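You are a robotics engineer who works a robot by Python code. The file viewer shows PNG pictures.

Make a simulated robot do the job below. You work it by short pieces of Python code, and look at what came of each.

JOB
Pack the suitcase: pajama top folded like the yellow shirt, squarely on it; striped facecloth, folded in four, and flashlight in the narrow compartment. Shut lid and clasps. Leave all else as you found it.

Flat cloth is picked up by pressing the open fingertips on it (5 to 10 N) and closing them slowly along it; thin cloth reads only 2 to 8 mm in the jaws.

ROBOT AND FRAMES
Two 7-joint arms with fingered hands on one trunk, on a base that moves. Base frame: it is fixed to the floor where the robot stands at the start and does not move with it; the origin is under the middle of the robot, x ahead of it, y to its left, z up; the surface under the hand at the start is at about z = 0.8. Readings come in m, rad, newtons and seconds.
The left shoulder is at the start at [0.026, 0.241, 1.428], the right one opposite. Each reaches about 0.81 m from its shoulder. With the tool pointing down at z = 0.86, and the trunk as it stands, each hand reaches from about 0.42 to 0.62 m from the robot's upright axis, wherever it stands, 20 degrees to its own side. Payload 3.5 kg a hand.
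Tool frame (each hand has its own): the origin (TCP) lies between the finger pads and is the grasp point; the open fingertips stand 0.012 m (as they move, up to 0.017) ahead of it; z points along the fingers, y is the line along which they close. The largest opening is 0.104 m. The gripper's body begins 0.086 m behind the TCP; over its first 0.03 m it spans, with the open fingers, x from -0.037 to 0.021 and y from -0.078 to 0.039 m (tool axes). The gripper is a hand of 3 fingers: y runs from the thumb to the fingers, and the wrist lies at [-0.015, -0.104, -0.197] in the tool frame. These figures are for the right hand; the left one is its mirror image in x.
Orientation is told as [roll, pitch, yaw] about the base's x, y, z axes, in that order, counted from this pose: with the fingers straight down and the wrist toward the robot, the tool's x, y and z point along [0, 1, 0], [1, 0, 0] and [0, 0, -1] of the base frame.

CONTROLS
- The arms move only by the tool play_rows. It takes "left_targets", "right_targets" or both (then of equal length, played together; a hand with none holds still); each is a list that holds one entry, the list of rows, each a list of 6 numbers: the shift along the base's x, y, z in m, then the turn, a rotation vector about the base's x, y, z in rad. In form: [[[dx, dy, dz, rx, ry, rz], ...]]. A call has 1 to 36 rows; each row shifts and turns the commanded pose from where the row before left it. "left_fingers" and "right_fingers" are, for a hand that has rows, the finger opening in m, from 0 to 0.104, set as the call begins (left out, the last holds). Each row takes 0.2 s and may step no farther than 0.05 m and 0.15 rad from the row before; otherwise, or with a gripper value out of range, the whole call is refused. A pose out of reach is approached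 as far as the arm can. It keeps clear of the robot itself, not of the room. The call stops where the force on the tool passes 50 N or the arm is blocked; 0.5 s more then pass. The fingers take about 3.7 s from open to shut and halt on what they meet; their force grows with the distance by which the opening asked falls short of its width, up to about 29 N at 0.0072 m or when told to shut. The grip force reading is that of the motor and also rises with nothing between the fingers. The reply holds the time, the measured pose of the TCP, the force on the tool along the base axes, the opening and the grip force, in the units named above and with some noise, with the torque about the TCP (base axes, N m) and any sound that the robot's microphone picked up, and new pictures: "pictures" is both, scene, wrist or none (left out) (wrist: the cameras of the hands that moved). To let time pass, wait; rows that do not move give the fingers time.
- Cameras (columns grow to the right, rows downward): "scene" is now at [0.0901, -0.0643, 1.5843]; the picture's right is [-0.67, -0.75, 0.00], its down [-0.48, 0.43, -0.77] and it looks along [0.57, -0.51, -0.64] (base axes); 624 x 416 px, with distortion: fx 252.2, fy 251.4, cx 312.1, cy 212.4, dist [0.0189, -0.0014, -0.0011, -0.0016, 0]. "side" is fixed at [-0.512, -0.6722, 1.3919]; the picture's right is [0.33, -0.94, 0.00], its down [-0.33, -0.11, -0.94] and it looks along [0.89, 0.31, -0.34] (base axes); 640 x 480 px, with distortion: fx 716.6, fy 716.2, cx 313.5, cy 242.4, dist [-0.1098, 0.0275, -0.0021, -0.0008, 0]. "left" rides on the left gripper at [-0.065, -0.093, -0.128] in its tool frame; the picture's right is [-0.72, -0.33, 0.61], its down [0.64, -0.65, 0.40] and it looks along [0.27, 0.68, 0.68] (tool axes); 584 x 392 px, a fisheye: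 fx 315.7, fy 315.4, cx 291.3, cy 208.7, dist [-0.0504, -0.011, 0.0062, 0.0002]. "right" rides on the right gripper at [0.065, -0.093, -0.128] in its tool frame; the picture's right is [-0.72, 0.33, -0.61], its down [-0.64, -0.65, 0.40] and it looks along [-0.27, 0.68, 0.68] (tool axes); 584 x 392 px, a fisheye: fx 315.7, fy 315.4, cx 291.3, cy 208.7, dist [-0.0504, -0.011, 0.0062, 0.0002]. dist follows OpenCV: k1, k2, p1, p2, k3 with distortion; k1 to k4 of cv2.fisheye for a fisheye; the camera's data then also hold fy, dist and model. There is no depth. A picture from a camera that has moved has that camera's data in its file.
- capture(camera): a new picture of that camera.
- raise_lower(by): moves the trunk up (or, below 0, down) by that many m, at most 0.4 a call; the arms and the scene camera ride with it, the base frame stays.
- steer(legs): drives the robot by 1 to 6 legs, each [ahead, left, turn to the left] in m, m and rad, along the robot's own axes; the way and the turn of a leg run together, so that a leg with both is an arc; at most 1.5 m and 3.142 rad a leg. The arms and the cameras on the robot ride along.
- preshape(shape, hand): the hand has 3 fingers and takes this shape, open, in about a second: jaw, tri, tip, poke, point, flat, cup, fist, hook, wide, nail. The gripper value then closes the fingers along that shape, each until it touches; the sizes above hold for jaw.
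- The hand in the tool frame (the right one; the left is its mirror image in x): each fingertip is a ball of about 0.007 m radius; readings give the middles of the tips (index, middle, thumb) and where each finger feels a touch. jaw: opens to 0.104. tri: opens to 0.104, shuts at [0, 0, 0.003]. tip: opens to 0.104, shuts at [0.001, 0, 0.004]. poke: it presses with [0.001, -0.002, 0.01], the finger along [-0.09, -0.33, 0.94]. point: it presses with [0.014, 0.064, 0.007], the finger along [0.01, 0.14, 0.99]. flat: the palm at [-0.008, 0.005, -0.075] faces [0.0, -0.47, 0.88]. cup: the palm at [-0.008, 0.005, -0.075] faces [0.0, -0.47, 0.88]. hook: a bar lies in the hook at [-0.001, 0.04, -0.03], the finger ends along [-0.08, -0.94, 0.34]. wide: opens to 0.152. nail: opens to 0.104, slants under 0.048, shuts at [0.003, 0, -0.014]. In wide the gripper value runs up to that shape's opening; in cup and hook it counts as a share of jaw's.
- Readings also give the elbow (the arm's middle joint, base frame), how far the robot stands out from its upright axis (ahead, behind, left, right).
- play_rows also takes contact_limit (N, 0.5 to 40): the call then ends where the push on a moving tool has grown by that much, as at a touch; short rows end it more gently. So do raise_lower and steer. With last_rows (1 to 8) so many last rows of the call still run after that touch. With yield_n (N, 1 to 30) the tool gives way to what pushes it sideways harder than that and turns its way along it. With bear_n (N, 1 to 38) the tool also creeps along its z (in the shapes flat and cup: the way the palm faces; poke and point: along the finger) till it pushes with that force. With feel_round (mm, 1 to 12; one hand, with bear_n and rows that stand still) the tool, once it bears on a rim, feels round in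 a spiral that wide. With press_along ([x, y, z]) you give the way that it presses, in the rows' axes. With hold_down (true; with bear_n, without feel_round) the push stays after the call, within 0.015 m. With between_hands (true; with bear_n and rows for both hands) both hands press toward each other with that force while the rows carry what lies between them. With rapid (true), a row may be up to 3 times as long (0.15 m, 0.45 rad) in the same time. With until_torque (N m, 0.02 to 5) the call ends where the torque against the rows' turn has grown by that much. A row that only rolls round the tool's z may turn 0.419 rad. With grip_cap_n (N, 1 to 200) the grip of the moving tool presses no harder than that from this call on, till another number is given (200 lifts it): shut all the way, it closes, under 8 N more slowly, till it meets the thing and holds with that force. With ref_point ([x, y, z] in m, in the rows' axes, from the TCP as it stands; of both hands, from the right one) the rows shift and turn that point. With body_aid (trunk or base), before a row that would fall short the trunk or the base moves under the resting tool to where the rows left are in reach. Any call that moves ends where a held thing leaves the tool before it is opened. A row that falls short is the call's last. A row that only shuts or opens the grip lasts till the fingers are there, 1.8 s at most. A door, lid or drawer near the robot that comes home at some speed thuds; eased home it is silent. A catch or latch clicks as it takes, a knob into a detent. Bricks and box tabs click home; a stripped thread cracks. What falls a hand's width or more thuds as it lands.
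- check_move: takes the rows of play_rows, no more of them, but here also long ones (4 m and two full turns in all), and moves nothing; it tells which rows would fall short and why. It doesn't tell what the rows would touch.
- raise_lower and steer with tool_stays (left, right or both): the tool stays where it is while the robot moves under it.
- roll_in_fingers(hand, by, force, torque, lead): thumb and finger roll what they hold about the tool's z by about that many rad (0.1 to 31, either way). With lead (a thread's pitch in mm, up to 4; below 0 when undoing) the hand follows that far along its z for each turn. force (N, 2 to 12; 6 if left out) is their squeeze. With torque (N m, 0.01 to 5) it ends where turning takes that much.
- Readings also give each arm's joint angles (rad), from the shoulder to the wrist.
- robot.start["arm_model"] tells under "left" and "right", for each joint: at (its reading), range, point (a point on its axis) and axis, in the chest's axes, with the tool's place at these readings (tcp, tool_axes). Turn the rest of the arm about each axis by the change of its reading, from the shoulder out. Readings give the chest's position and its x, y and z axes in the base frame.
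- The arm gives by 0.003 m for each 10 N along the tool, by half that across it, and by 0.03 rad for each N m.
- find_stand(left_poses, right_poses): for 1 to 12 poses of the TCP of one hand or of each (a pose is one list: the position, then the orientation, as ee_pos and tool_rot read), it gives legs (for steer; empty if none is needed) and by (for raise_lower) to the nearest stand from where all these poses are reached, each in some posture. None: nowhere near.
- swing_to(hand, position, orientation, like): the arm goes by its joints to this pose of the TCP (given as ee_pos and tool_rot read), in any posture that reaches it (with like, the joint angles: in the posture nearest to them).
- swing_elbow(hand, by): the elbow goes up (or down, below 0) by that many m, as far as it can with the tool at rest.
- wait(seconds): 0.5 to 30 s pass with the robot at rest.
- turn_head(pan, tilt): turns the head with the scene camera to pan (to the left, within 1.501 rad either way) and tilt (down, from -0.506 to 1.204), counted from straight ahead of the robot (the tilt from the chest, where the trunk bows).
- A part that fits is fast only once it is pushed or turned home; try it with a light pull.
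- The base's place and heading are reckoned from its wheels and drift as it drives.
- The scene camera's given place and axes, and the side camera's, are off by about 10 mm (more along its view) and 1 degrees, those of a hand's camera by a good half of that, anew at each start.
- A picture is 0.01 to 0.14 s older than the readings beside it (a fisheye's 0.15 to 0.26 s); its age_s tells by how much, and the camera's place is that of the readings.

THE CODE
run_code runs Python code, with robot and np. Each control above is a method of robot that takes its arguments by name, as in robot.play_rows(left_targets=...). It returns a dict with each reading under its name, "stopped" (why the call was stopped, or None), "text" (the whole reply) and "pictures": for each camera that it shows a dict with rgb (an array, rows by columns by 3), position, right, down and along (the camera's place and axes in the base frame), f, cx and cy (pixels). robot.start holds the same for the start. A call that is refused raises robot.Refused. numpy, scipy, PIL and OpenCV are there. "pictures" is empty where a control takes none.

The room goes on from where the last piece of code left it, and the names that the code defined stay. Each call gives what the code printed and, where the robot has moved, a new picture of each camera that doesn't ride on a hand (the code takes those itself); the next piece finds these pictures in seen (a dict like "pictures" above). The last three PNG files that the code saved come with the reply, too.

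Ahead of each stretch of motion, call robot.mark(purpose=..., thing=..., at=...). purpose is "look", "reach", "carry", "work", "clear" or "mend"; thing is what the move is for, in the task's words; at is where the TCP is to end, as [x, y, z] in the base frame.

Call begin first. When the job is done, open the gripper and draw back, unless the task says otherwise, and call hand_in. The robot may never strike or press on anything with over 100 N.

Request:
begin()

```text
The code runs in /workdir/runs/start0.
time: 0.0
left_ee_pos: [0.2808, -0.0412, 0.9306]
left_tool_rot: [0.0, 0.0, 0.0]
left_force: [0.0, 0.0, 0.0]
left_ft_torque: [0.0, 0.0, 0.0]
left_gripper_width: 0.1035
left_finger_force: 0.0
left_shape: jaw
left_fingertips: [[-0.0057, 0.0579, 0.0033], [0.0109, 0.0593, 0.0038], [-0.0009, -0.0587, 0.0021]]
left_joint angles: [-0.005, -0.002, -1.038, 1.689, -0.579, -1.351, 1.066]
left_elbow: [0.034, 0.215, 1.126]
right_ee_pos: [0.2897, -0.3769, 0.9449]
right_tool_rot: [0.0, 0.0, 0.002]
right_force: [0.0, 0.0, 0.0]
right_ft_torque: [0.0, 0.0, 0.0]
right_gripper_width: 0.1035
right_finger_force: 0.0
right_shape: jaw
right_fingertips: [[0.0063, 0.0579, 0.0033], [-0.0112, 0.0594, 0.0036], [0.0002, -0.0589, 0.0023]]
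right_joint angles: [-0.578, 0.67, 0.093, 2.009, 0.435, -0.754, 0.291]
right_elbow: [-0.082, -0.43, 1.217]
trunk travel left (down, up): [-0.522, 0.232]
robot x, y, heading: [-0.0027, 0.0009, 0.001]
stands out: [0.36, 0.24, 0.3, 0.5]
chest position: [0.0062, 0.0, 1.428]
chest axes: [[0.9999, 0.0, -0.0173], [0.0, 1.0, 0.0], [0.0173, 0.0, 0.9999]]
head pan, tilt: [-0.73, 0.7]
at 0 s; pictures: scene, side
```

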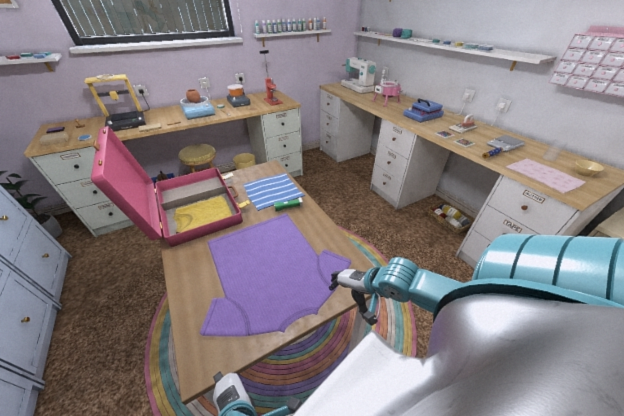

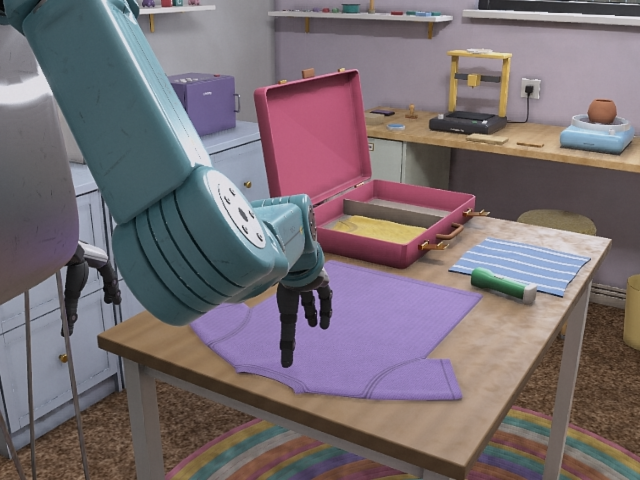

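```python
import cv2, json
from PIL import Image
print(robot.start.keys())
for k,v in robot.start['pictures'].items():
    print(k,{a:(b if a!='rgb' else b.shape) for a,b in v.items()})
print(robot.start['arm_model'])
def save(p,name,crop=None,s=2):
    im=p['rgb'] if isinstance(p,dict) else p
    if crop: im=im[crop[1]:crop[3],crop[0]:crop[2]]
    im=cv2.resize(im,None,fx=s,fy=s,interpolation=cv2.INTER_CUBIC)
    Image.fromarray(im).save(name)
S0=robot.start['pictures']
save(S0['scene'],'a.png',(80,110,380,400),4)
save(S0['side'],'b.png',(230,50,630,330),3)
```

```text
dict_keys(['stopped', 'text', 'time', 'left_ee_pos', 'left_tool_rot', 'left_force', 'left_ft_torque', 'left_gripper_width', 'left_finger_force', 'left_shape', 'left_fingertips', 'left_joint angles', 'left_elbow', 'right_ee_pos', 'right_tool_rot', 'right_force', 'right_ft_torque', 'right_gripper_width', 'right_finger_force', 'right_shape', 'right_fingertips', 'right_joint angles', 'right_elbow', 'trunk travel left (down, up)', 'robot x, y, heading', 'stands out', 'chest position', 'chest axes', 'head pan, tilt', 'pictures', 'arm_model'])
scene {'position': array([ 0.0901, -0.0643,  1.5843]), 'right': array([-0.666 , -0.7459,  0.    ]), 'down': array([-0.4804,  0.4289, -0.765 ]), 'along': array([ 0.5706, -0.5095, -0.644 ]), 'f': 252.2, 'cx': 312.1, 'cy': 212.4, 'fy': 251.4, 'dist': array([ 0.0189, -0.0014, -0.0011, -0.0016,  0.    ]), 'model': 'radial', 'age_s': 0.048, 'rgb': (416, 624, 3)}
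right {'position': array([ 0.1968, -0.3118,  1.0732]), 'right': array([ 0.3268, -0.7197,  0.6126]), 'down': array([-0.6515, -0.641 , -0.4056]), 'along': array([ 0.6846, -0.2666, -0.6784]), 'f': 315.7, 'cx': 291.3, 'cy': 208.7, 'fy': 315.4, 'dist': array([-0.0504, -0.011 ,  0.0062,  0.0002]), 'model': 'fisheye', 'age_s': 0.234, 'rgb': (392, 584, 3)}
left {'position': array([ 0.1887, -0.1052,  1.057 ]), 'right': array([-0.3261, -0.7176, -0.6154]), 'down': array([-0.6522,  0.642 , -0.4032]), 'along': array([ 0.6844,  0.2699, -0.6773]), 'f': 315.7, 'cx': 291.3, 'cy': 208.7, 'fy': 315.4, 'dist': array([-0.0504, -0.011 ,  0.0062,  0.0002]), 'model': 'fisheye', 'age_s': 0.24, 'rgb': (392, 584, 3)}
side {'position': array([-0.512 , -0.6722,  1.3919]), 'right': array([ 0.3321, -0.9432,  0.    ]), 'down': array([-0.3252, -0.1145, -0.9387]), 'along': array([ 0.8854,  0.3118, -0.3448]), 'f': 716.6, 'cx': 313.5, 'cy': 242.4, 'fy': 716.2, 'dist': array([-0.1098,  0.0275, -0.0021, -0.0008,  0.    ]), 'model': 'radial', 'age_s': 0.074, 'rgb': (480, 640, 3)}
{'left': {'at': [-0.00489, -0.00244, -1.03847, 1.68948, -0.58015, -1.35088, 1.06727], 'range': [[-1.15192, 2.96706], [-0.40143, 2.56563], [-2.56563, 2.56563], [0.03491, 2.51327], [-2.86234, 2.86234], [-2.00713, 2.00713], [-3.00197, 3.00197]], 'point': [[0.02, 0.1735, 0.0], [0.02, 0.2405, 0.0], [0.0196, 0.2403, -0.0905], [0.0331, 0.215, -0.3016], [0.0796, 0.1358, -0.3196], [0.1752, -0.0261, -0.2973], [0.209, -0.0261, -0.3406]], 'axis': [[0.0, -1.0, 0.0], [1.0, 0.0, -0.0049], [0.0049, 0.0025, 1.0], [-0.8616, -0.5076, 0.0055], [-0.5046, 0.8552, -0.1181], [-0.6904, -0.4819, -0.5397], [-0.616, 0.0003, 0.7877]], 'slides': [False, False, False, False, False, False, False], 'tcp': [0.2831, -0.0412, -0.4926], 'tool_axes': [[0.0009, 1.0, 0.0003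], [0.9998, -0.0009, 0.0179], [0.0179, 0.0003, -0.9998]]}, 'right': {'at': [-0.57823, 0.67021, 0.0932, 2.0087, 0.43459, -0.75363, 0.29112], 'range': [[-1.15192, 2.96706], [-0.40143, 2.56563], [-2.56563, 2.56563], [0.03491, 2.51327], [-2.86234, 2.86234], [-2.00713, 2.00713], [-3.00197, 3.00197]], 'point': [[0.02, -0.1735, 0.0], [0.02, -0.2405, 0.0], [-0.0188, -0.2967, -0.0594], [-0.0843, -0.4299, -0.2122], [0.0011, -0.4294, -0.2505], [0.1838, -0.3921, -0.2828], [0.2177, -0.3921, -0.3262]], 'axis': [[0.0, -1.0, 0.0], [-0.8374, 0.0, 0.5466], [-0.4284, -0.6211, -0.6563], [0.26, -0.7803, 0.5687], [0.9654, 0.1973, -0.1707], [0.227, -0.9577, 0.177], [0.616, 0.0004, -0.7877]], 'slides': [False, False, False, False, False, False, False], 'tcp': [0.2918, -0.3769, -0.4782], 'tool_axes': [[-0.0009, 1.0, -0.0002], [0.9998, 0.0009, 0.0179], [0.0179, -0.0002, -0.9998]]}}
at 0 s; pictures: a.png, b.png
```

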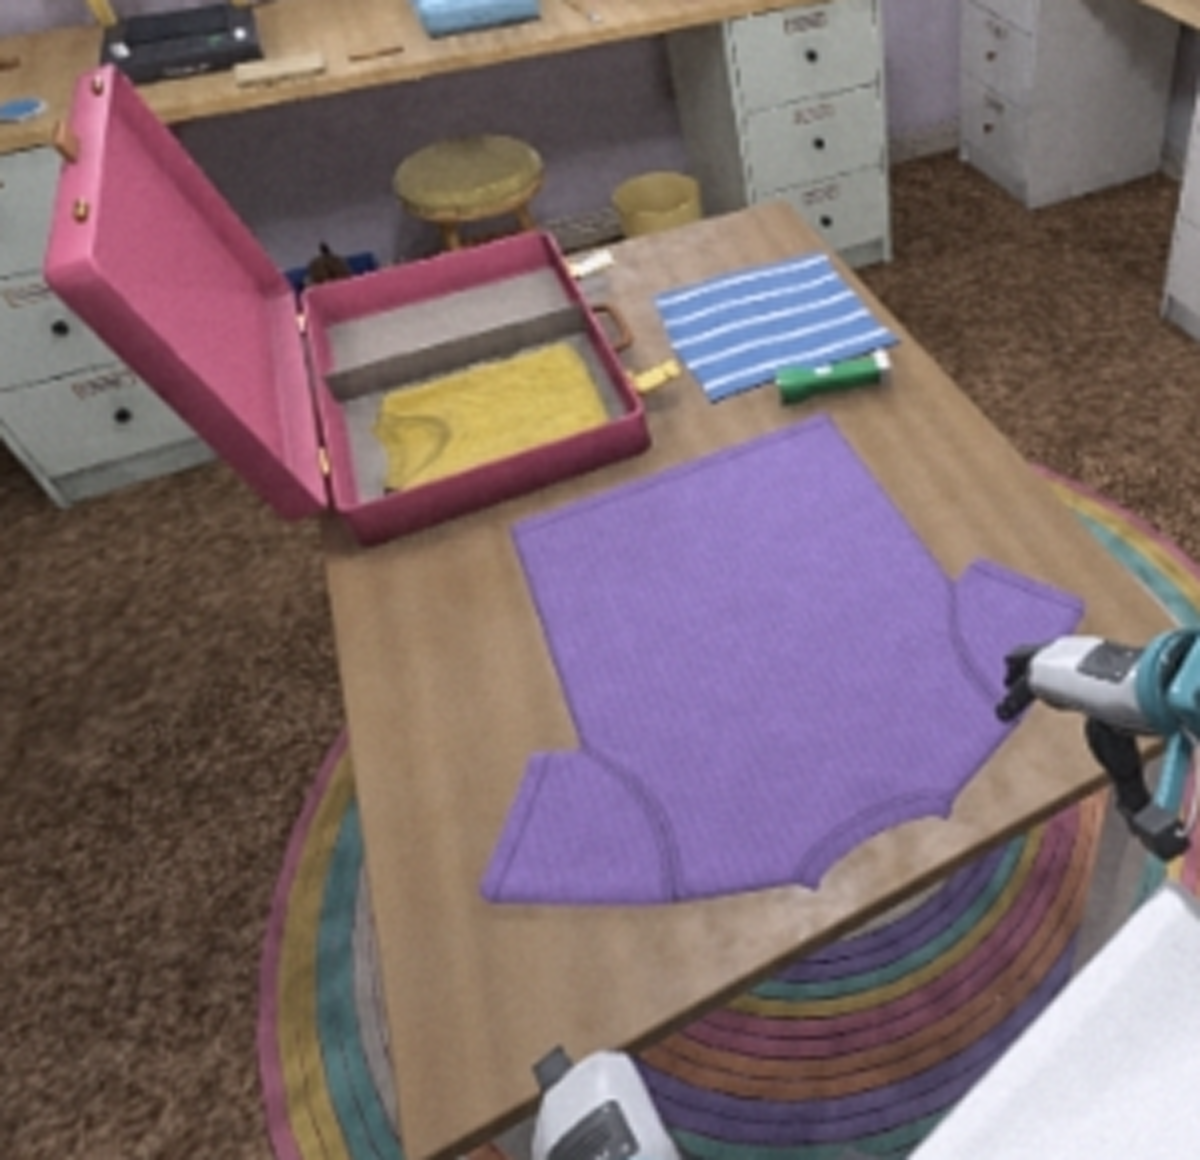

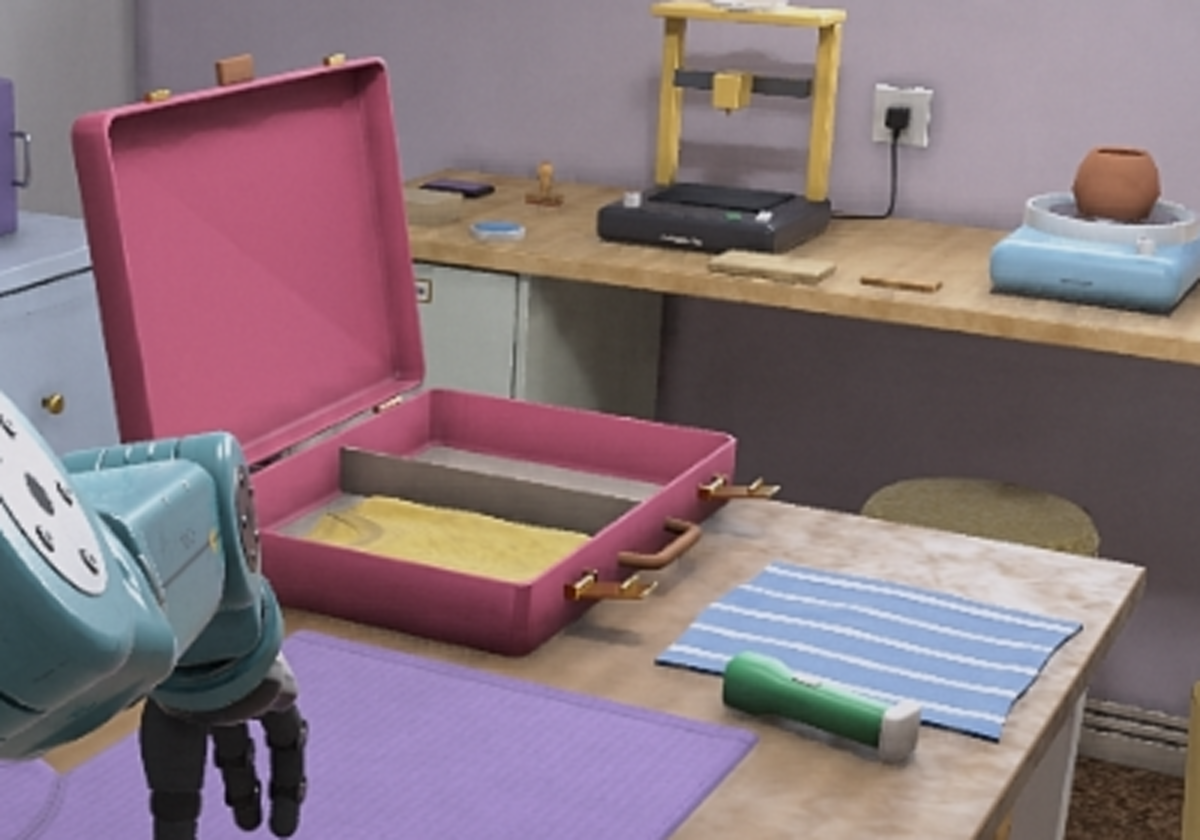

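```python
def Kof(p): return np.array([[p['f'],0,p['cx']],[0,p.get('fy',p['f']),p['cy']],[0,0,1.]])
def Rof(p): return np.array([p['right'],p['down'],p['along']],float)
def proj(p,P):
    P=np.asarray(P,float).reshape(-1,3)
    c=(P-p['position'])@Rof(p).T
    d=np.asarray(p['dist'],float)
    if p['model']=='fisheye':
        r=np.hypot(c[:,0],c[:,1]); th=np.arctan2(r,c[:,2])
        td=th*(1+d[0]*th**2+d[1]*th**4+d[2]*th**6+d[3]*th**8)
        x=td*c[:,0]/np.maximum(r,1e-9); y=td*c[:,1]/np.maximum(r,1e-9)
        bad=th>1.45
    else:
        z=np.maximum(c[:,2],1e-6); a=c[:,0]/z;b=c[:,1]/z;r2=a*a+b*b
        k=1+d[0]*r2+d[1]*r2**2+d[4]*r2**3
        x=a*k+2*d[2]*a*b+d[3]*(r2+2*a*a); y=b*k+d[2]*(r2+2*b*b)+2*d[3]*a*b
        bad=(c[:,2]<=0)|(r2>3.0)
    uv=np.stack([p['f']*x+p['cx'],p['fy']*y+p['cy']],1); uv[bad]=-1000
    return uv
def ray(p,uv):
    uv=np.asarray(uv,float).reshape(-1,1,2)
    d=np.asarray(p['dist'],float)
    if p['model']=='fisheye': n=cv2.fisheye.undistortPoints(uv,Kof(p),d)
    else: n=cv2.undistortPoints(uv,Kof(p),d)
    n=n.reshape(-1,2); v=np.c_[n,np.ones(len(n))]@Rof(p)
    return v/np.linalg.norm(v,axis=1,keepdims=True)
def onz(p,uv,z):
    v=ray(p,uv); t=(z-p['position'][2])/v[:,2]
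    return p['position']+v*t[:,None]
def tri(*obs):
    A=np.zeros((3,3));b=np.zeros(3)
    for p,uv in obs:
        v=ray(p,uv)[0];M=np.eye(3)-np.outer(v,v);A+=M;b+=M@p['position']
    X=np.linalg.solve(A,b)
    err=[np.linalg.norm(np.cross(X-p['position'],ray(p,uv)[0])) for p,uv in obs]
    return X.round(4),np.round(err,4)
def ortho(p,z,xr,yr,res=0.001,grid=0.05,name=None):
    # up = +x, left = +y
    xs=np.arange(xr[1],xr[0],-res);ys=np.arange(yr[1],yr[0],-res)
    X,Y=np.meshgrid(xs,ys,indexing='ij')
    uv=proj(p,np.stack([X.ravel(),Y.ravel(),np.full(X.size,z)],1)).reshape(X.shape+(2,)).astype(np.float32)
    im=cv2.remap(p['rgb'],uv[...,0],uv[...,1],cv2.INTER_CUBIC)
    if grid:
        ov=im.copy()
        for x in np.arange(np.ceil(xr[0]/grid)*grid,xr[1],grid):
            r=int(round((xr[1]-x)/res));cv2.line(ov,(0,r),(im.shape[1],r),(255,255,255),1);cv2.putText(im,'%.2f'%x,(2,r-2),0,0.4,(255,255,0),1);cv2.putText(ov,'%.2f'%x,(2,r-2),0,0.4,(255,255,0),1)
        for y in np.arange(np.ceil(yr[0]/grid)*grid,yr[1],grid):
            c=int(round((yr[1]-y)/res));cv2.line(ov,(c,0),(c,im.shape[0]),(255,255,255),1);cv2.putText(im,'%.2f'%y,(c+2,12),0,0.4,(255,255,0),1);cv2.putText(ov,'%.2f'%y,(c+2,12),0,0.4,(255,255,0),1)
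        im=cv2.addWeighted(im,0.75,ov,0.25,0)
    if name: Image.fromarray(im).save(name)
    return im
ortho(S0['scene'],0.8,(0.15,1.45),(-0.75,0.25),name='a.png',grid=0.1)
ortho(S0['side'],0.8,(0.15,1.45),(-0.75,0.25),name='b.png',grid=0.1)
save(np.vstack([S0['left']['rgb'],S0['right']['rgb']]),'c.png',s=1.6)
```

```text
at 0 s; pictures: a.png, b.png, c.png
```

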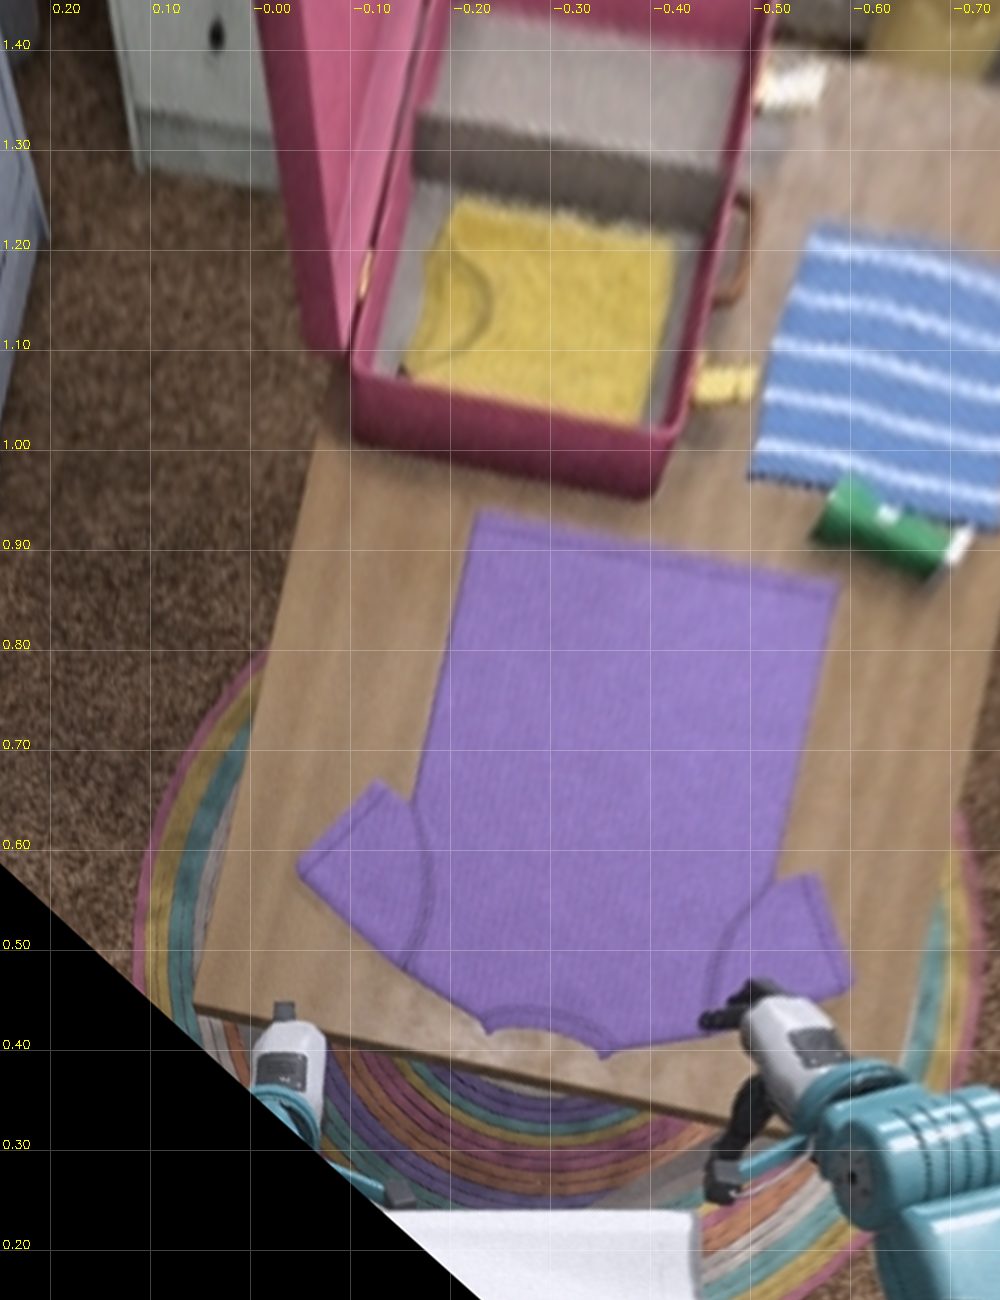

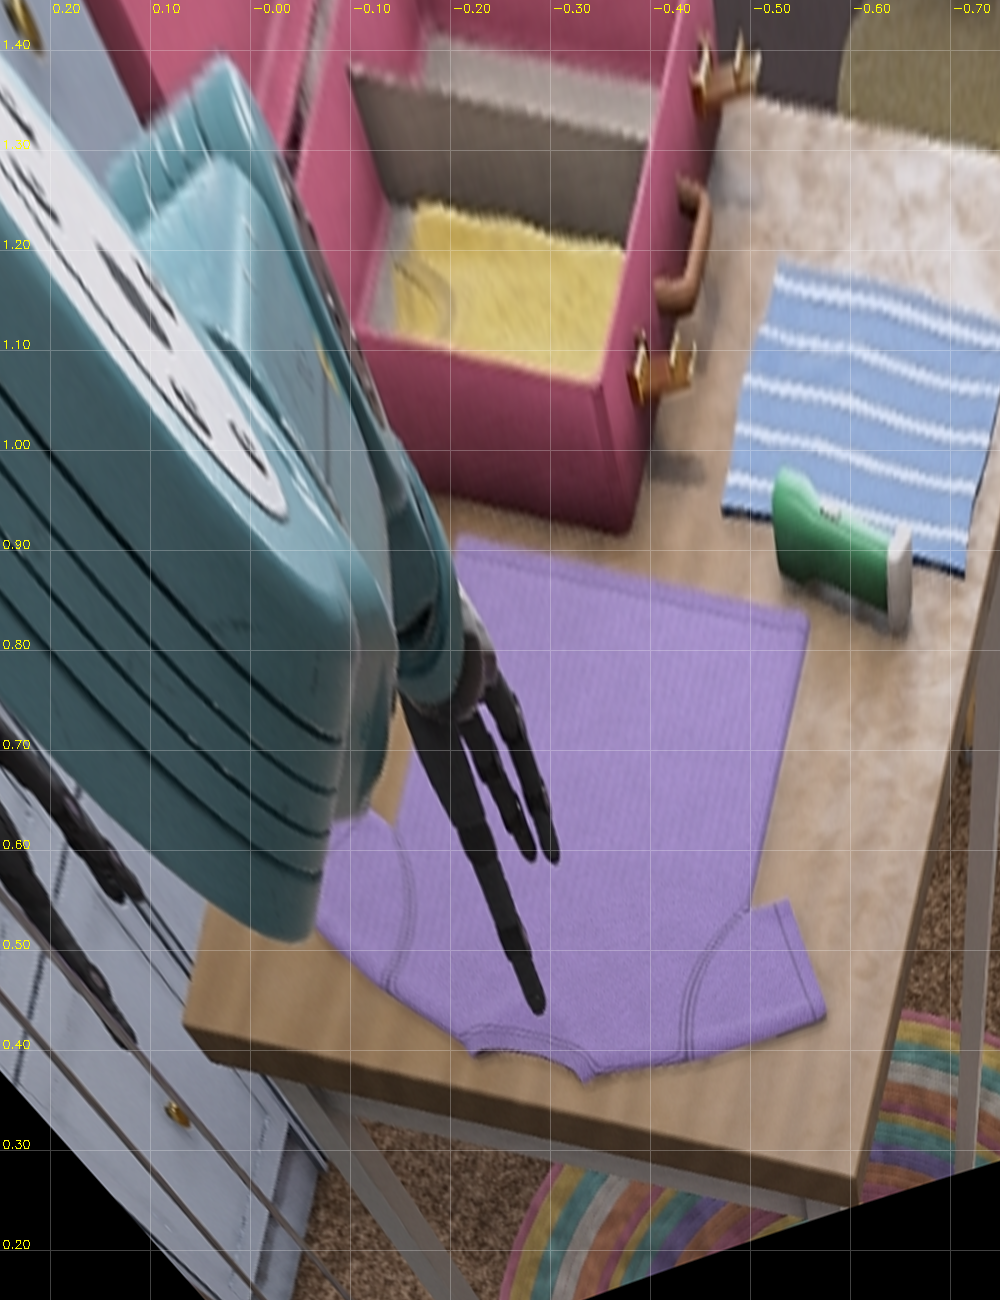

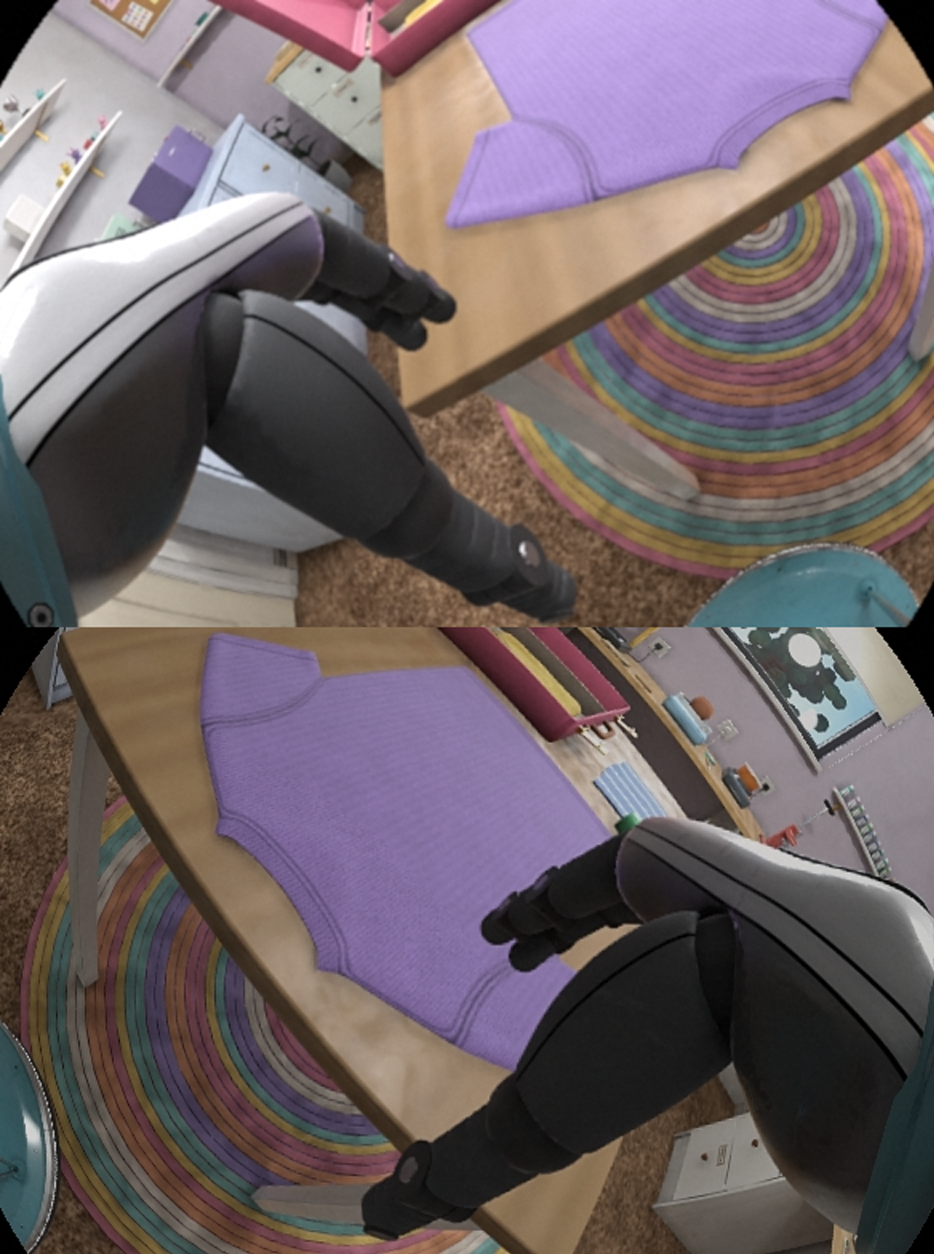

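```python
L=lambda u,v:(S0['left'],((u+.5)/1.6-.5,(v+.5)/1.6-.5))
R_=lambda u,v:(S0['right'],((u+.5)/1.6-.5,(v-627+.5)/1.6-.5))
SC=lambda u,v:(S0['scene'],((u+.5)/4-.5+80,(v+.5)/4-.5+110))
SD=lambda u,v:(S0['side'],(u,v))
F={'neckL':[L(738,167),R_(219,833),SC(817,890),SD(237,371)],
'neckR':[L(850,99),R_(318,968),SC(947,818),SD(302,395)],
'slLtop':[L(447,226),R_(208,635),SC(482,898)],
'slLlow':[L(476,132),R_(316,653),SC(533,755)],
'hemL':[L(467,33),R_(469,668),SC(512,527),SD(330,260)],
'hemR':[SC(826,413),SD(482,295)],
'slRtop':[SC(1085,605),SD(462,398)],
'slRlow':[SC(977,560),SD(449,360)]}
for k,o in F.items():
    print(k,tri(*o),tri(*o[:2]))
    print('    ',[onz(p,uv,0.8)[0,:2].round(3) for p,uv in o])
```

```text
neckL (array([ 0.3975, -0.2263,  0.8085]), array([0.0075, 0.0079, 0.0151, 0.0074])) (array([ 0.3859, -0.2226,  0.8186]), array([0.0045, 0.0045]))
     [array([ 0.395, -0.23 ]), array([ 0.406, -0.215]), array([ 0.414, -0.238]), array([ 0.398, -0.221])]
neckR (array([ 0.3781, -0.3414,  0.7988]), array([0.0088, 0.0117, 0.0148, 0.0056])) (array([ 0.3614, -0.3285,  0.817 ]), array([0.0042, 0.0042]))
     [array([ 0.368, -0.342]), array([ 0.378, -0.33 ]), array([ 0.391, -0.352]), array([ 0.366, -0.344])]
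slLtop (array([ 0.5538, -0.0379,  0.8203]), array([0.0075, 0.0094, 0.0142])) (array([ 0.5347, -0.0403,  0.8269]), array([0.0024, 0.0024]))
     [array([ 0.571, -0.033]), array([ 0.576, -0.008]), array([ 0.58 , -0.045])]
slLlow (array([ 0.6449, -0.1159,  0.8191]), array([0.0079, 0.0078, 0.0119])) (array([ 0.6295, -0.1139,  0.8234]), array([0.0042, 0.0042]))
     [array([ 0.664, -0.115]), array([ 0.679, -0.092]), array([ 0.669, -0.127])]
hemL (array([ 0.9098, -0.2161,  0.8117]), array([0.0061, 0.0089, 0.0124, 0.0107])) (array([ 0.8834, -0.2138,  0.8213]), array([0.0062, 0.0062]))
     [array([ 0.926, -0.221]), array([ 0.961, -0.203]), array([ 0.936, -0.228]), array([ 0.912, -0.21 ])]
hemR (array([ 0.8388, -0.5664,  0.8102]), array([0.0151, 0.0151])) (array([ 0.8388, -0.5664,  0.8102]), array([0.0151, 0.0151]))
     [array([ 0.866, -0.589]), array([ 0.831, -0.558])]
slRtop (array([ 0.4502, -0.5842,  0.8039]), array([0.0133, 0.0133])) (array([ 0.4502, -0.5842,  0.8039]), array([0.0133, 0.0133]))
     [array([ 0.462, -0.601]), array([ 0.437, -0.577])]
slRlow (array([ 0.5609, -0.5456,  0.8044]), array([0.0135, 0.0135])) (array([ 0.5609, -0.5456,  0.8044]), array([0.0135, 0.0135]))
     [array([ 0.575, -0.562]), array([ 0.547, -0.538])]
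at 0 s; pictures: none, as the robot has not moved
```

```python
st=robot.start
p0=np.array(st['right_ee_pos'])
for x in (0.6,0.7,0.8,0.9,1.0,1.1):
    d=np.array([x,-0.2,0.82])-p0
    r=robot.check_move(right_targets=[[list(d)+[0,0,0]]])
    print(x,r['text'])
r=robot.find_stand(right_poses=[[0.9,-0.2,0.82,0,0,0],[0.5,-0.2,0.82,0,0,0]]);print(r)
```

```text
0.6 right hand would fall short: row 1 (row 1: the arm is stretched; short by 0.049 m and 0.0 rad; the last pose is in reach with the trunk moved by -0.15 m; with body_aid the robot looks for a place from which the rows are in reach)
right fingertips at the last pose, as now bent (base frame): [[0.658, -0.194, 0.817], [0.659, -0.211, 0.816], [0.541, -0.2, 0.818]]
0.7 right hand would fall short: row 1 (row 1: the arm is stretched; short by 0.138 m and 0.0 rad; the last pose is in reach with the trunk moved by -0.3 m; with body_aid the robot looks for a place from which the rows are in reach)
right fingertips at the last pose, as now bent (base frame): [[0.758, -0.194, 0.817], [0.759, -0.211, 0.816], [0.641, -0.2, 0.818]]
0.8 right hand would fall short: row 1 (row 1: the arm is stretched; short by 0.23 m and 0.0 rad; the last pose is in reach with the trunk moved by -0.5 m; with body_aid the robot looks for a place from which the rows are in reach)
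right fingertips at the last pose, as now bent (base frame): [[0.858, -0.194, 0.817], [0.859, -0.211, 0.816], [0.741, -0.2, 0.818]]
0.9 right hand would fall short: row 1 (row 1: the arm is stretched; short by 0.324 m and 0.0 rad; no clear posture reaches the last pose from here; it does with the base 0.2 m ahead and 0.0 to the left and the trunk moved by -0.3; with body_aid the robot looks for a place from which the rows are in reach)
right fingertips at the last pose, as now bent (base frame): [[0.958, -0.194, 0.817], [0.959, -0.211, 0.816], [0.841, -0.2, 0.818]]
1.0 right hand would fall short: row 1 (row 1: the arm is stretched; short by 0.42 m and 0.0 rad; no clear posture reaches the last pose from here; it does with the base 0.3 m ahead and 0.0 to the left and the trunk moved by -0.3; with body_aid the robot looks for a place from which the rows are in reach)
right fingertips at the last pose, as now bent (base frame): [[1.058, -0.194, 0.817], [1.059, -0.211, 0.816], [0.941, -0.2, 0.818]]
1.1 right hand would fall short: row 1 (row 1: the arm is stretched; short by 0.517 m and 0.0 rad; no clear posture reaches the last pose from here; it does with the base 0.45 m ahead and 0.0 to the left and the trunk moved by -0.3; with body_aid the robot looks for a place from which the rows are in reach)
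right fingertips at the last pose, as now bent (base frame): [[1.158, -0.194, 0.817], [1.159, -0.211, 0.816], [1.041, -0.2, 0.818]]
{'stopped': None, 'text': 'legs: [[0.225, 0.225, 0.0], [0.0, 0.0, 0.262]]\nby: -0.4', 'legs': [[0.225, 0.225, 0.0], [0.0, 0.0, 0.262]], 'by': -0.4, 'pictures': {}}
at 0 s; pictures: scene, side
```

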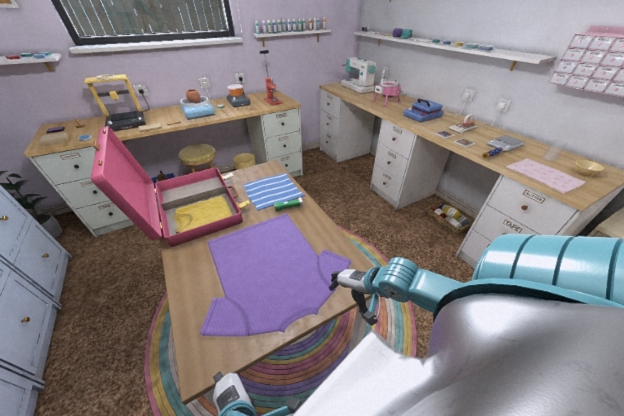

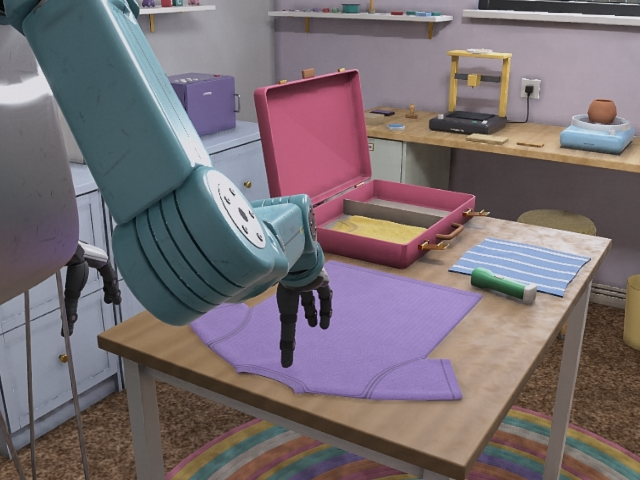

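```python
ortho(S0['scene'],0.0,(-0.6,3.0),(-2.6,1.2),res=0.0035,grid=0.25,name='a.png')
import re
def reach_txt(hand,pos,rv=(0,0,0)):
    p=np.array(st[hand+'_ee_pos'])
    r=robot.check_move(**{hand+'_targets':[[list(np.array(pos)-p)+list(rv)]]})
    return r['text'].split('\n')[0]
for x in np.arange(0.62,0.9,0.02):
    t=reach_txt('right',[x,-0.24,0.81])
    print(round(x,2),re.findall(r'(in reach with[^;]*|it does with[^;]*|lean[^;]*)',t))
```

```text
0.62 ['in reach with the trunk moved by -0.15 m']
0.64 ['in reach with the trunk moved by -0.2 m']
0.66 ['in reach with the trunk moved by -0.25 m']
0.68 ['in reach with the trunk moved by -0.25 m']
0.7 ['in reach with the trunk moved by -0.3 m']
0.72 ['in reach with the trunk moved by -0.3 m']
0.74 ['in reach with the trunk moved by -0.35 m']
0.76 ['in reach with the trunk moved by -0.4 m']
0.78 ['in reach with the trunk moved by -0.45 m']
0.8 ['in reach with the trunk moved by -0.5 m']
0.82 ['in reach with the trunk moved by -0.4 m']
0.84 ['in reach with the trunk moved by -0.45 m']
0.86 ['in reach with the trunk moved by -0.5 m']
0.88 ['it does with the base 0.2 m ahead and 0.0 to the left and the trunk moved by -0.3']
0.9 ['it does with the base 0.2 m ahead and 0.0 to the left and the trunk moved by -0.3']
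at 0 s; pictures: scene, side, a.png
```

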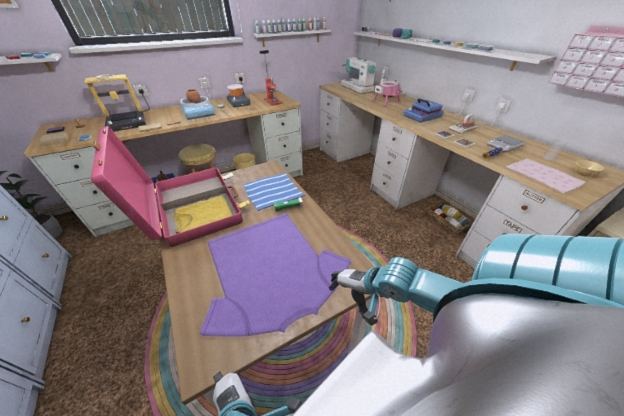

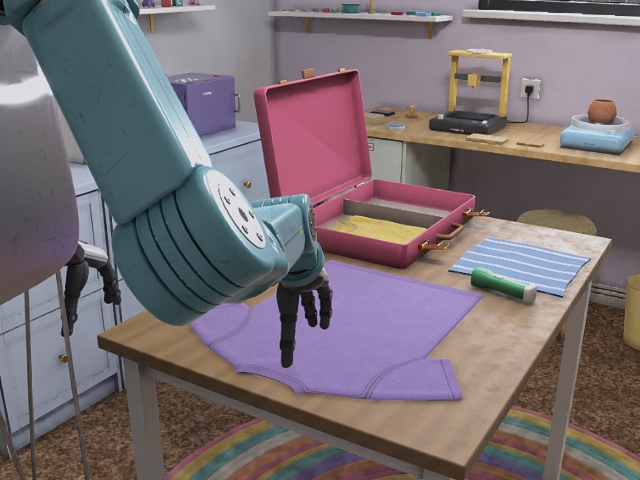

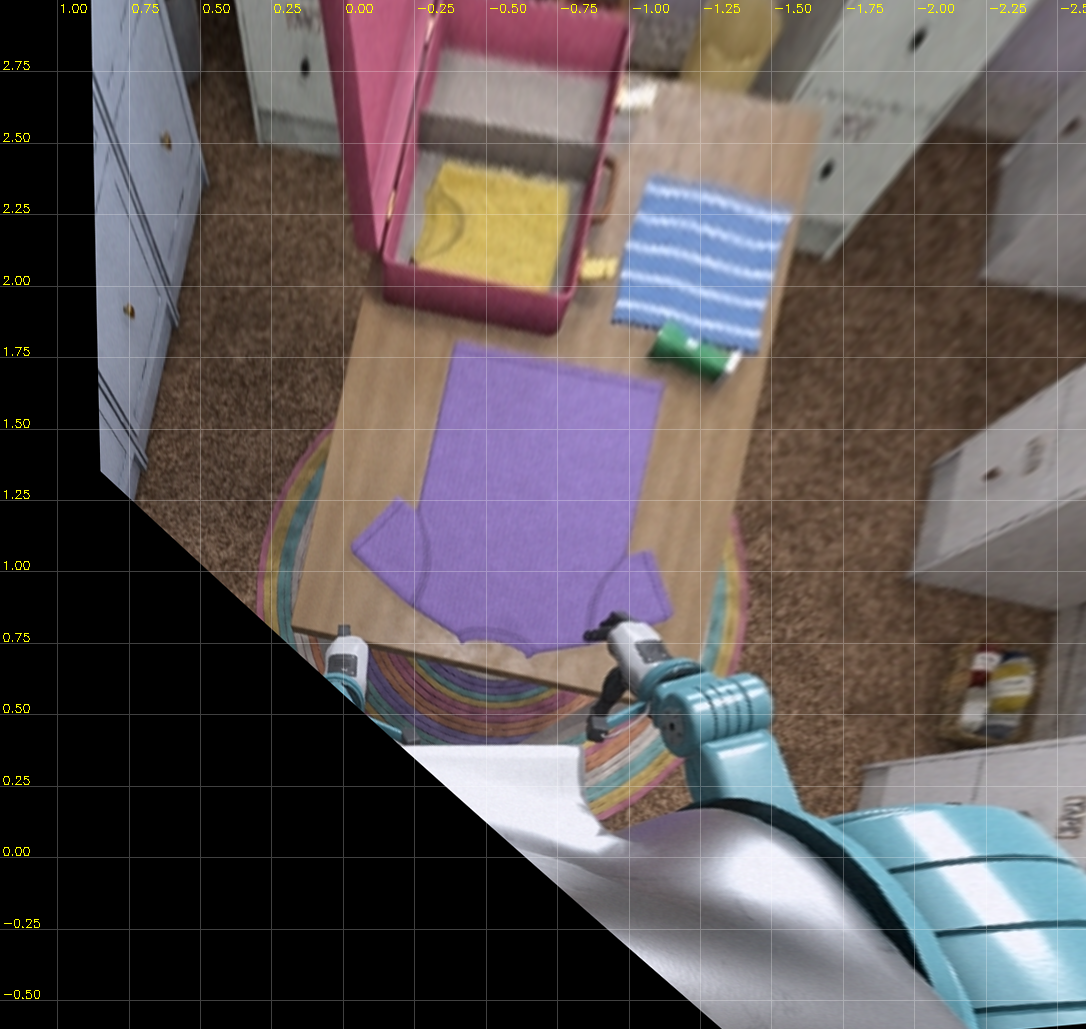

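```python
def cap(c,n=1):
    ps=[robot.capture(camera=c)['pictures'][c] for i in range(n)]
    p=dict(ps[-1]); p['rgb']=np.mean([q['rgb'].astype(float) for q in ps],0).round().astype(np.uint8); return p
A={c:cap(c,8) for c in ('scene','side','left','right')}
save(A['scene'],'a.png',(145,155,255,255),10)
save(A['side'],'b.png',(305,170,495,275),7)
ortho(A['scene'],0.815,(0.9,1.45),(-0.55,0.0),res=0.0006,grid=0.05,name='c.png')
print(robot.capture(camera='scene')['text'])
```

```text
taken
at 0 s; pictures: a.png, b.png, c.png
```

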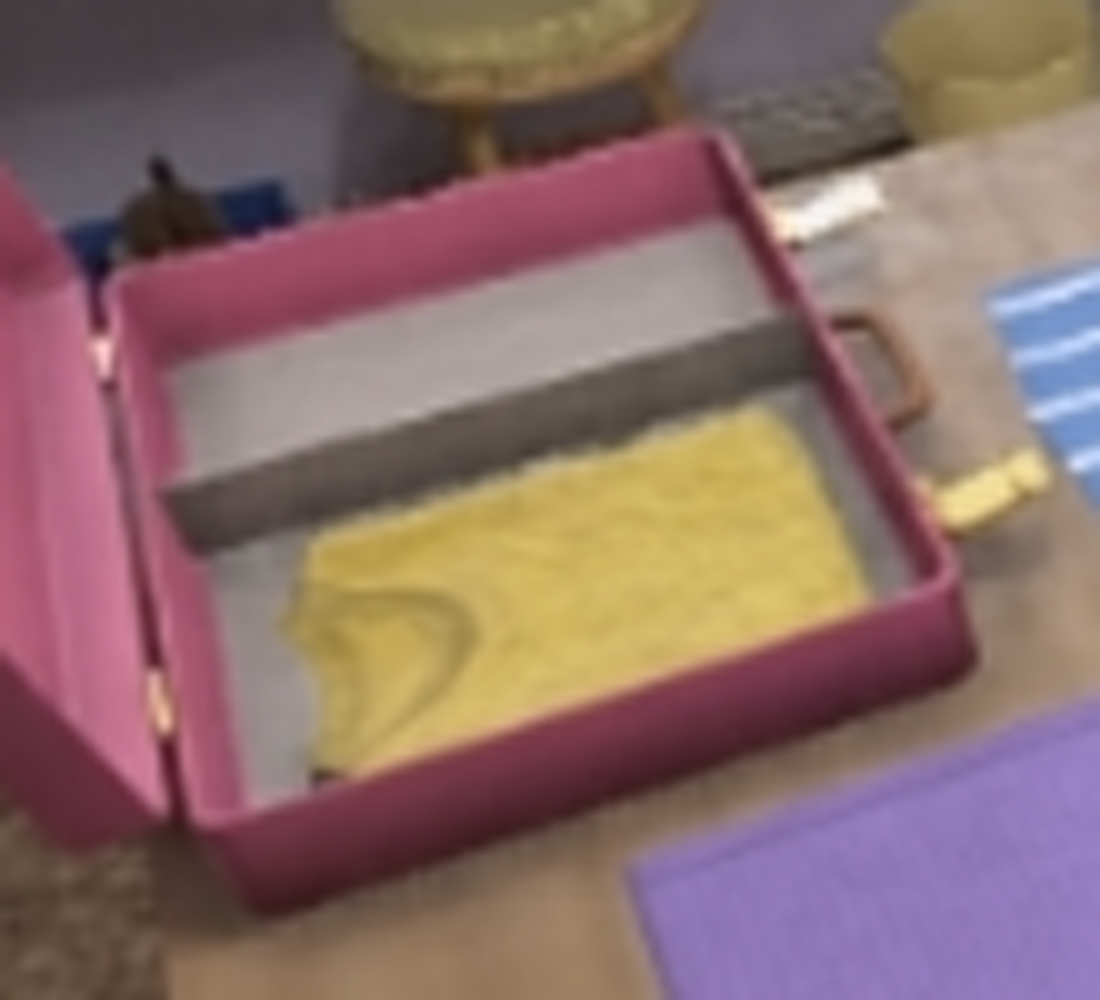

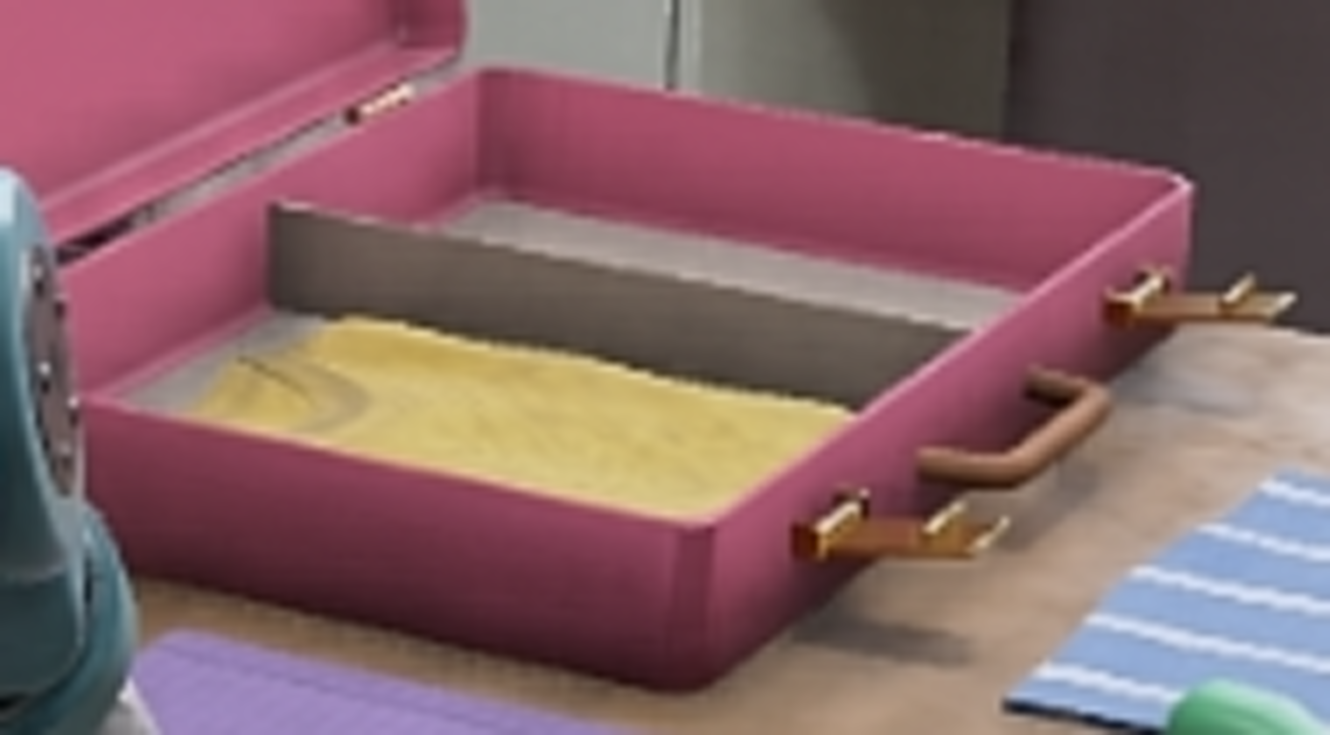

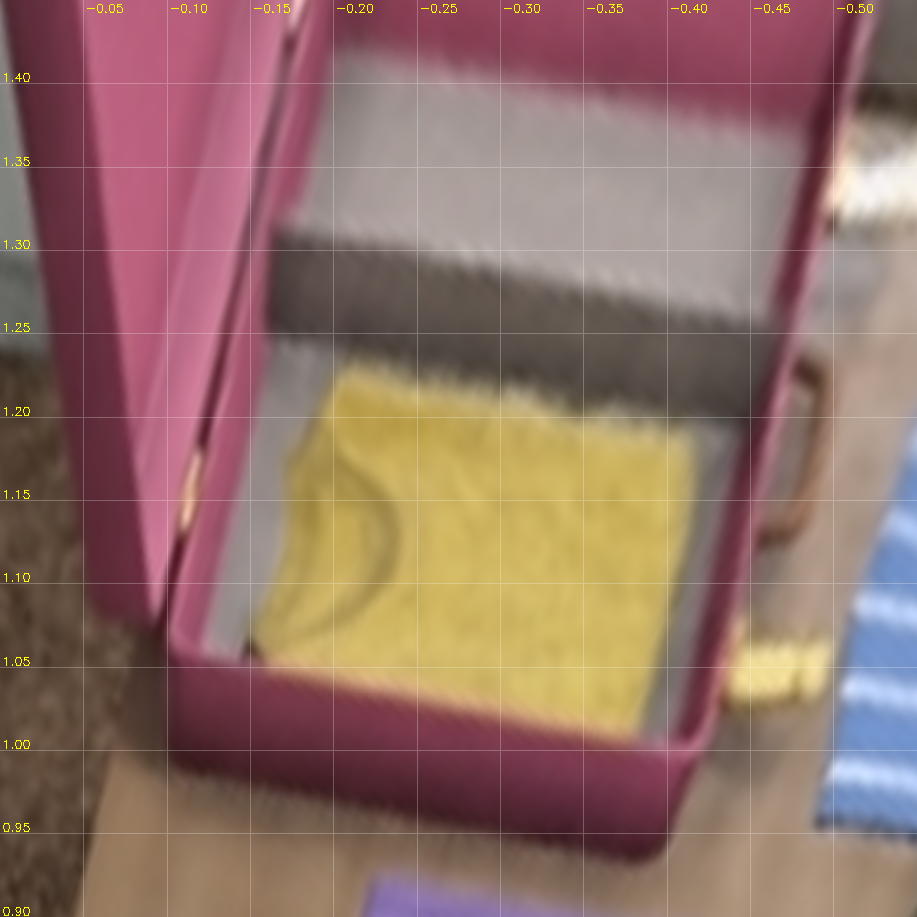

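```python
from scipy.spatial.transform import Rotation as Rot
R0=np.array([[0,1,0],[1,0,0],[0,0,-1.]]).T
def Rtool(rpy): return Rot.from_euler('xyz',rpy).as_matrix()@R0
def tips(r,h): return np.array(r[h+'_ee_pos'])+np.array(r[h+'_fingertips'])@Rtool(r[h+'_tool_rot']).T
def patches(items,name,half=14,s=8,cols=5):
    out=[]
    for lab,p,uv in items:
        u,v=uv
        M=np.array([[1/s,0,u-half],[0,1/s,v-half]])
        im=cv2.warpAffine(p['rgb'],M,(2*half*s,2*half*s),flags=cv2.INTER_CUBIC|cv2.WARP_INVERSE_MAP)
        if im.mean()<70: im=np.clip(255*(im/255.)**0.6,0,255).astype(np.uint8)
        c=half*s
        cv2.drawMarker(im,(c,c),(0,255,0),cv2.MARKER_CROSS,12,1)
        cv2.putText(im,lab,(2,12),0,0.45,(255,255,0),1)
        cv2.rectangle(im,(0,0),(2*c-1,2*c-1),(0,0,0),1)
        out.append(im)
    while len(out)%cols: out.append(np.zeros_like(out[0]))
    Image.fromarray(np.vstack([np.hstack(out[i:i+cols]) for i in range(0,len(out),cols)])).save(name)
nm={id(v):k for k,v in S0.items()}
items=[]
for k,o in F.items():
    for p,uv in o: items.append((k+' '+nm[id(p)]+' %.1f %.1f'%tuple(uv),A[nm[id(p)]],uv))
patches(items,'a.png')
items=[]
for c,h in (('left','left'),('right','right'),('side','right'),('side','left'),('scene','right')):
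    for i,uv in enumerate(proj(A[c],tips(st,h))):
        items.append((f'{c} {h[0]}{i} %.1f %.1f'%tuple(uv),A[c],uv))
patches(items,'b.png',half=20,s=6,cols=3)
```

```text
at 0 s; pictures: a.png, b.png
```

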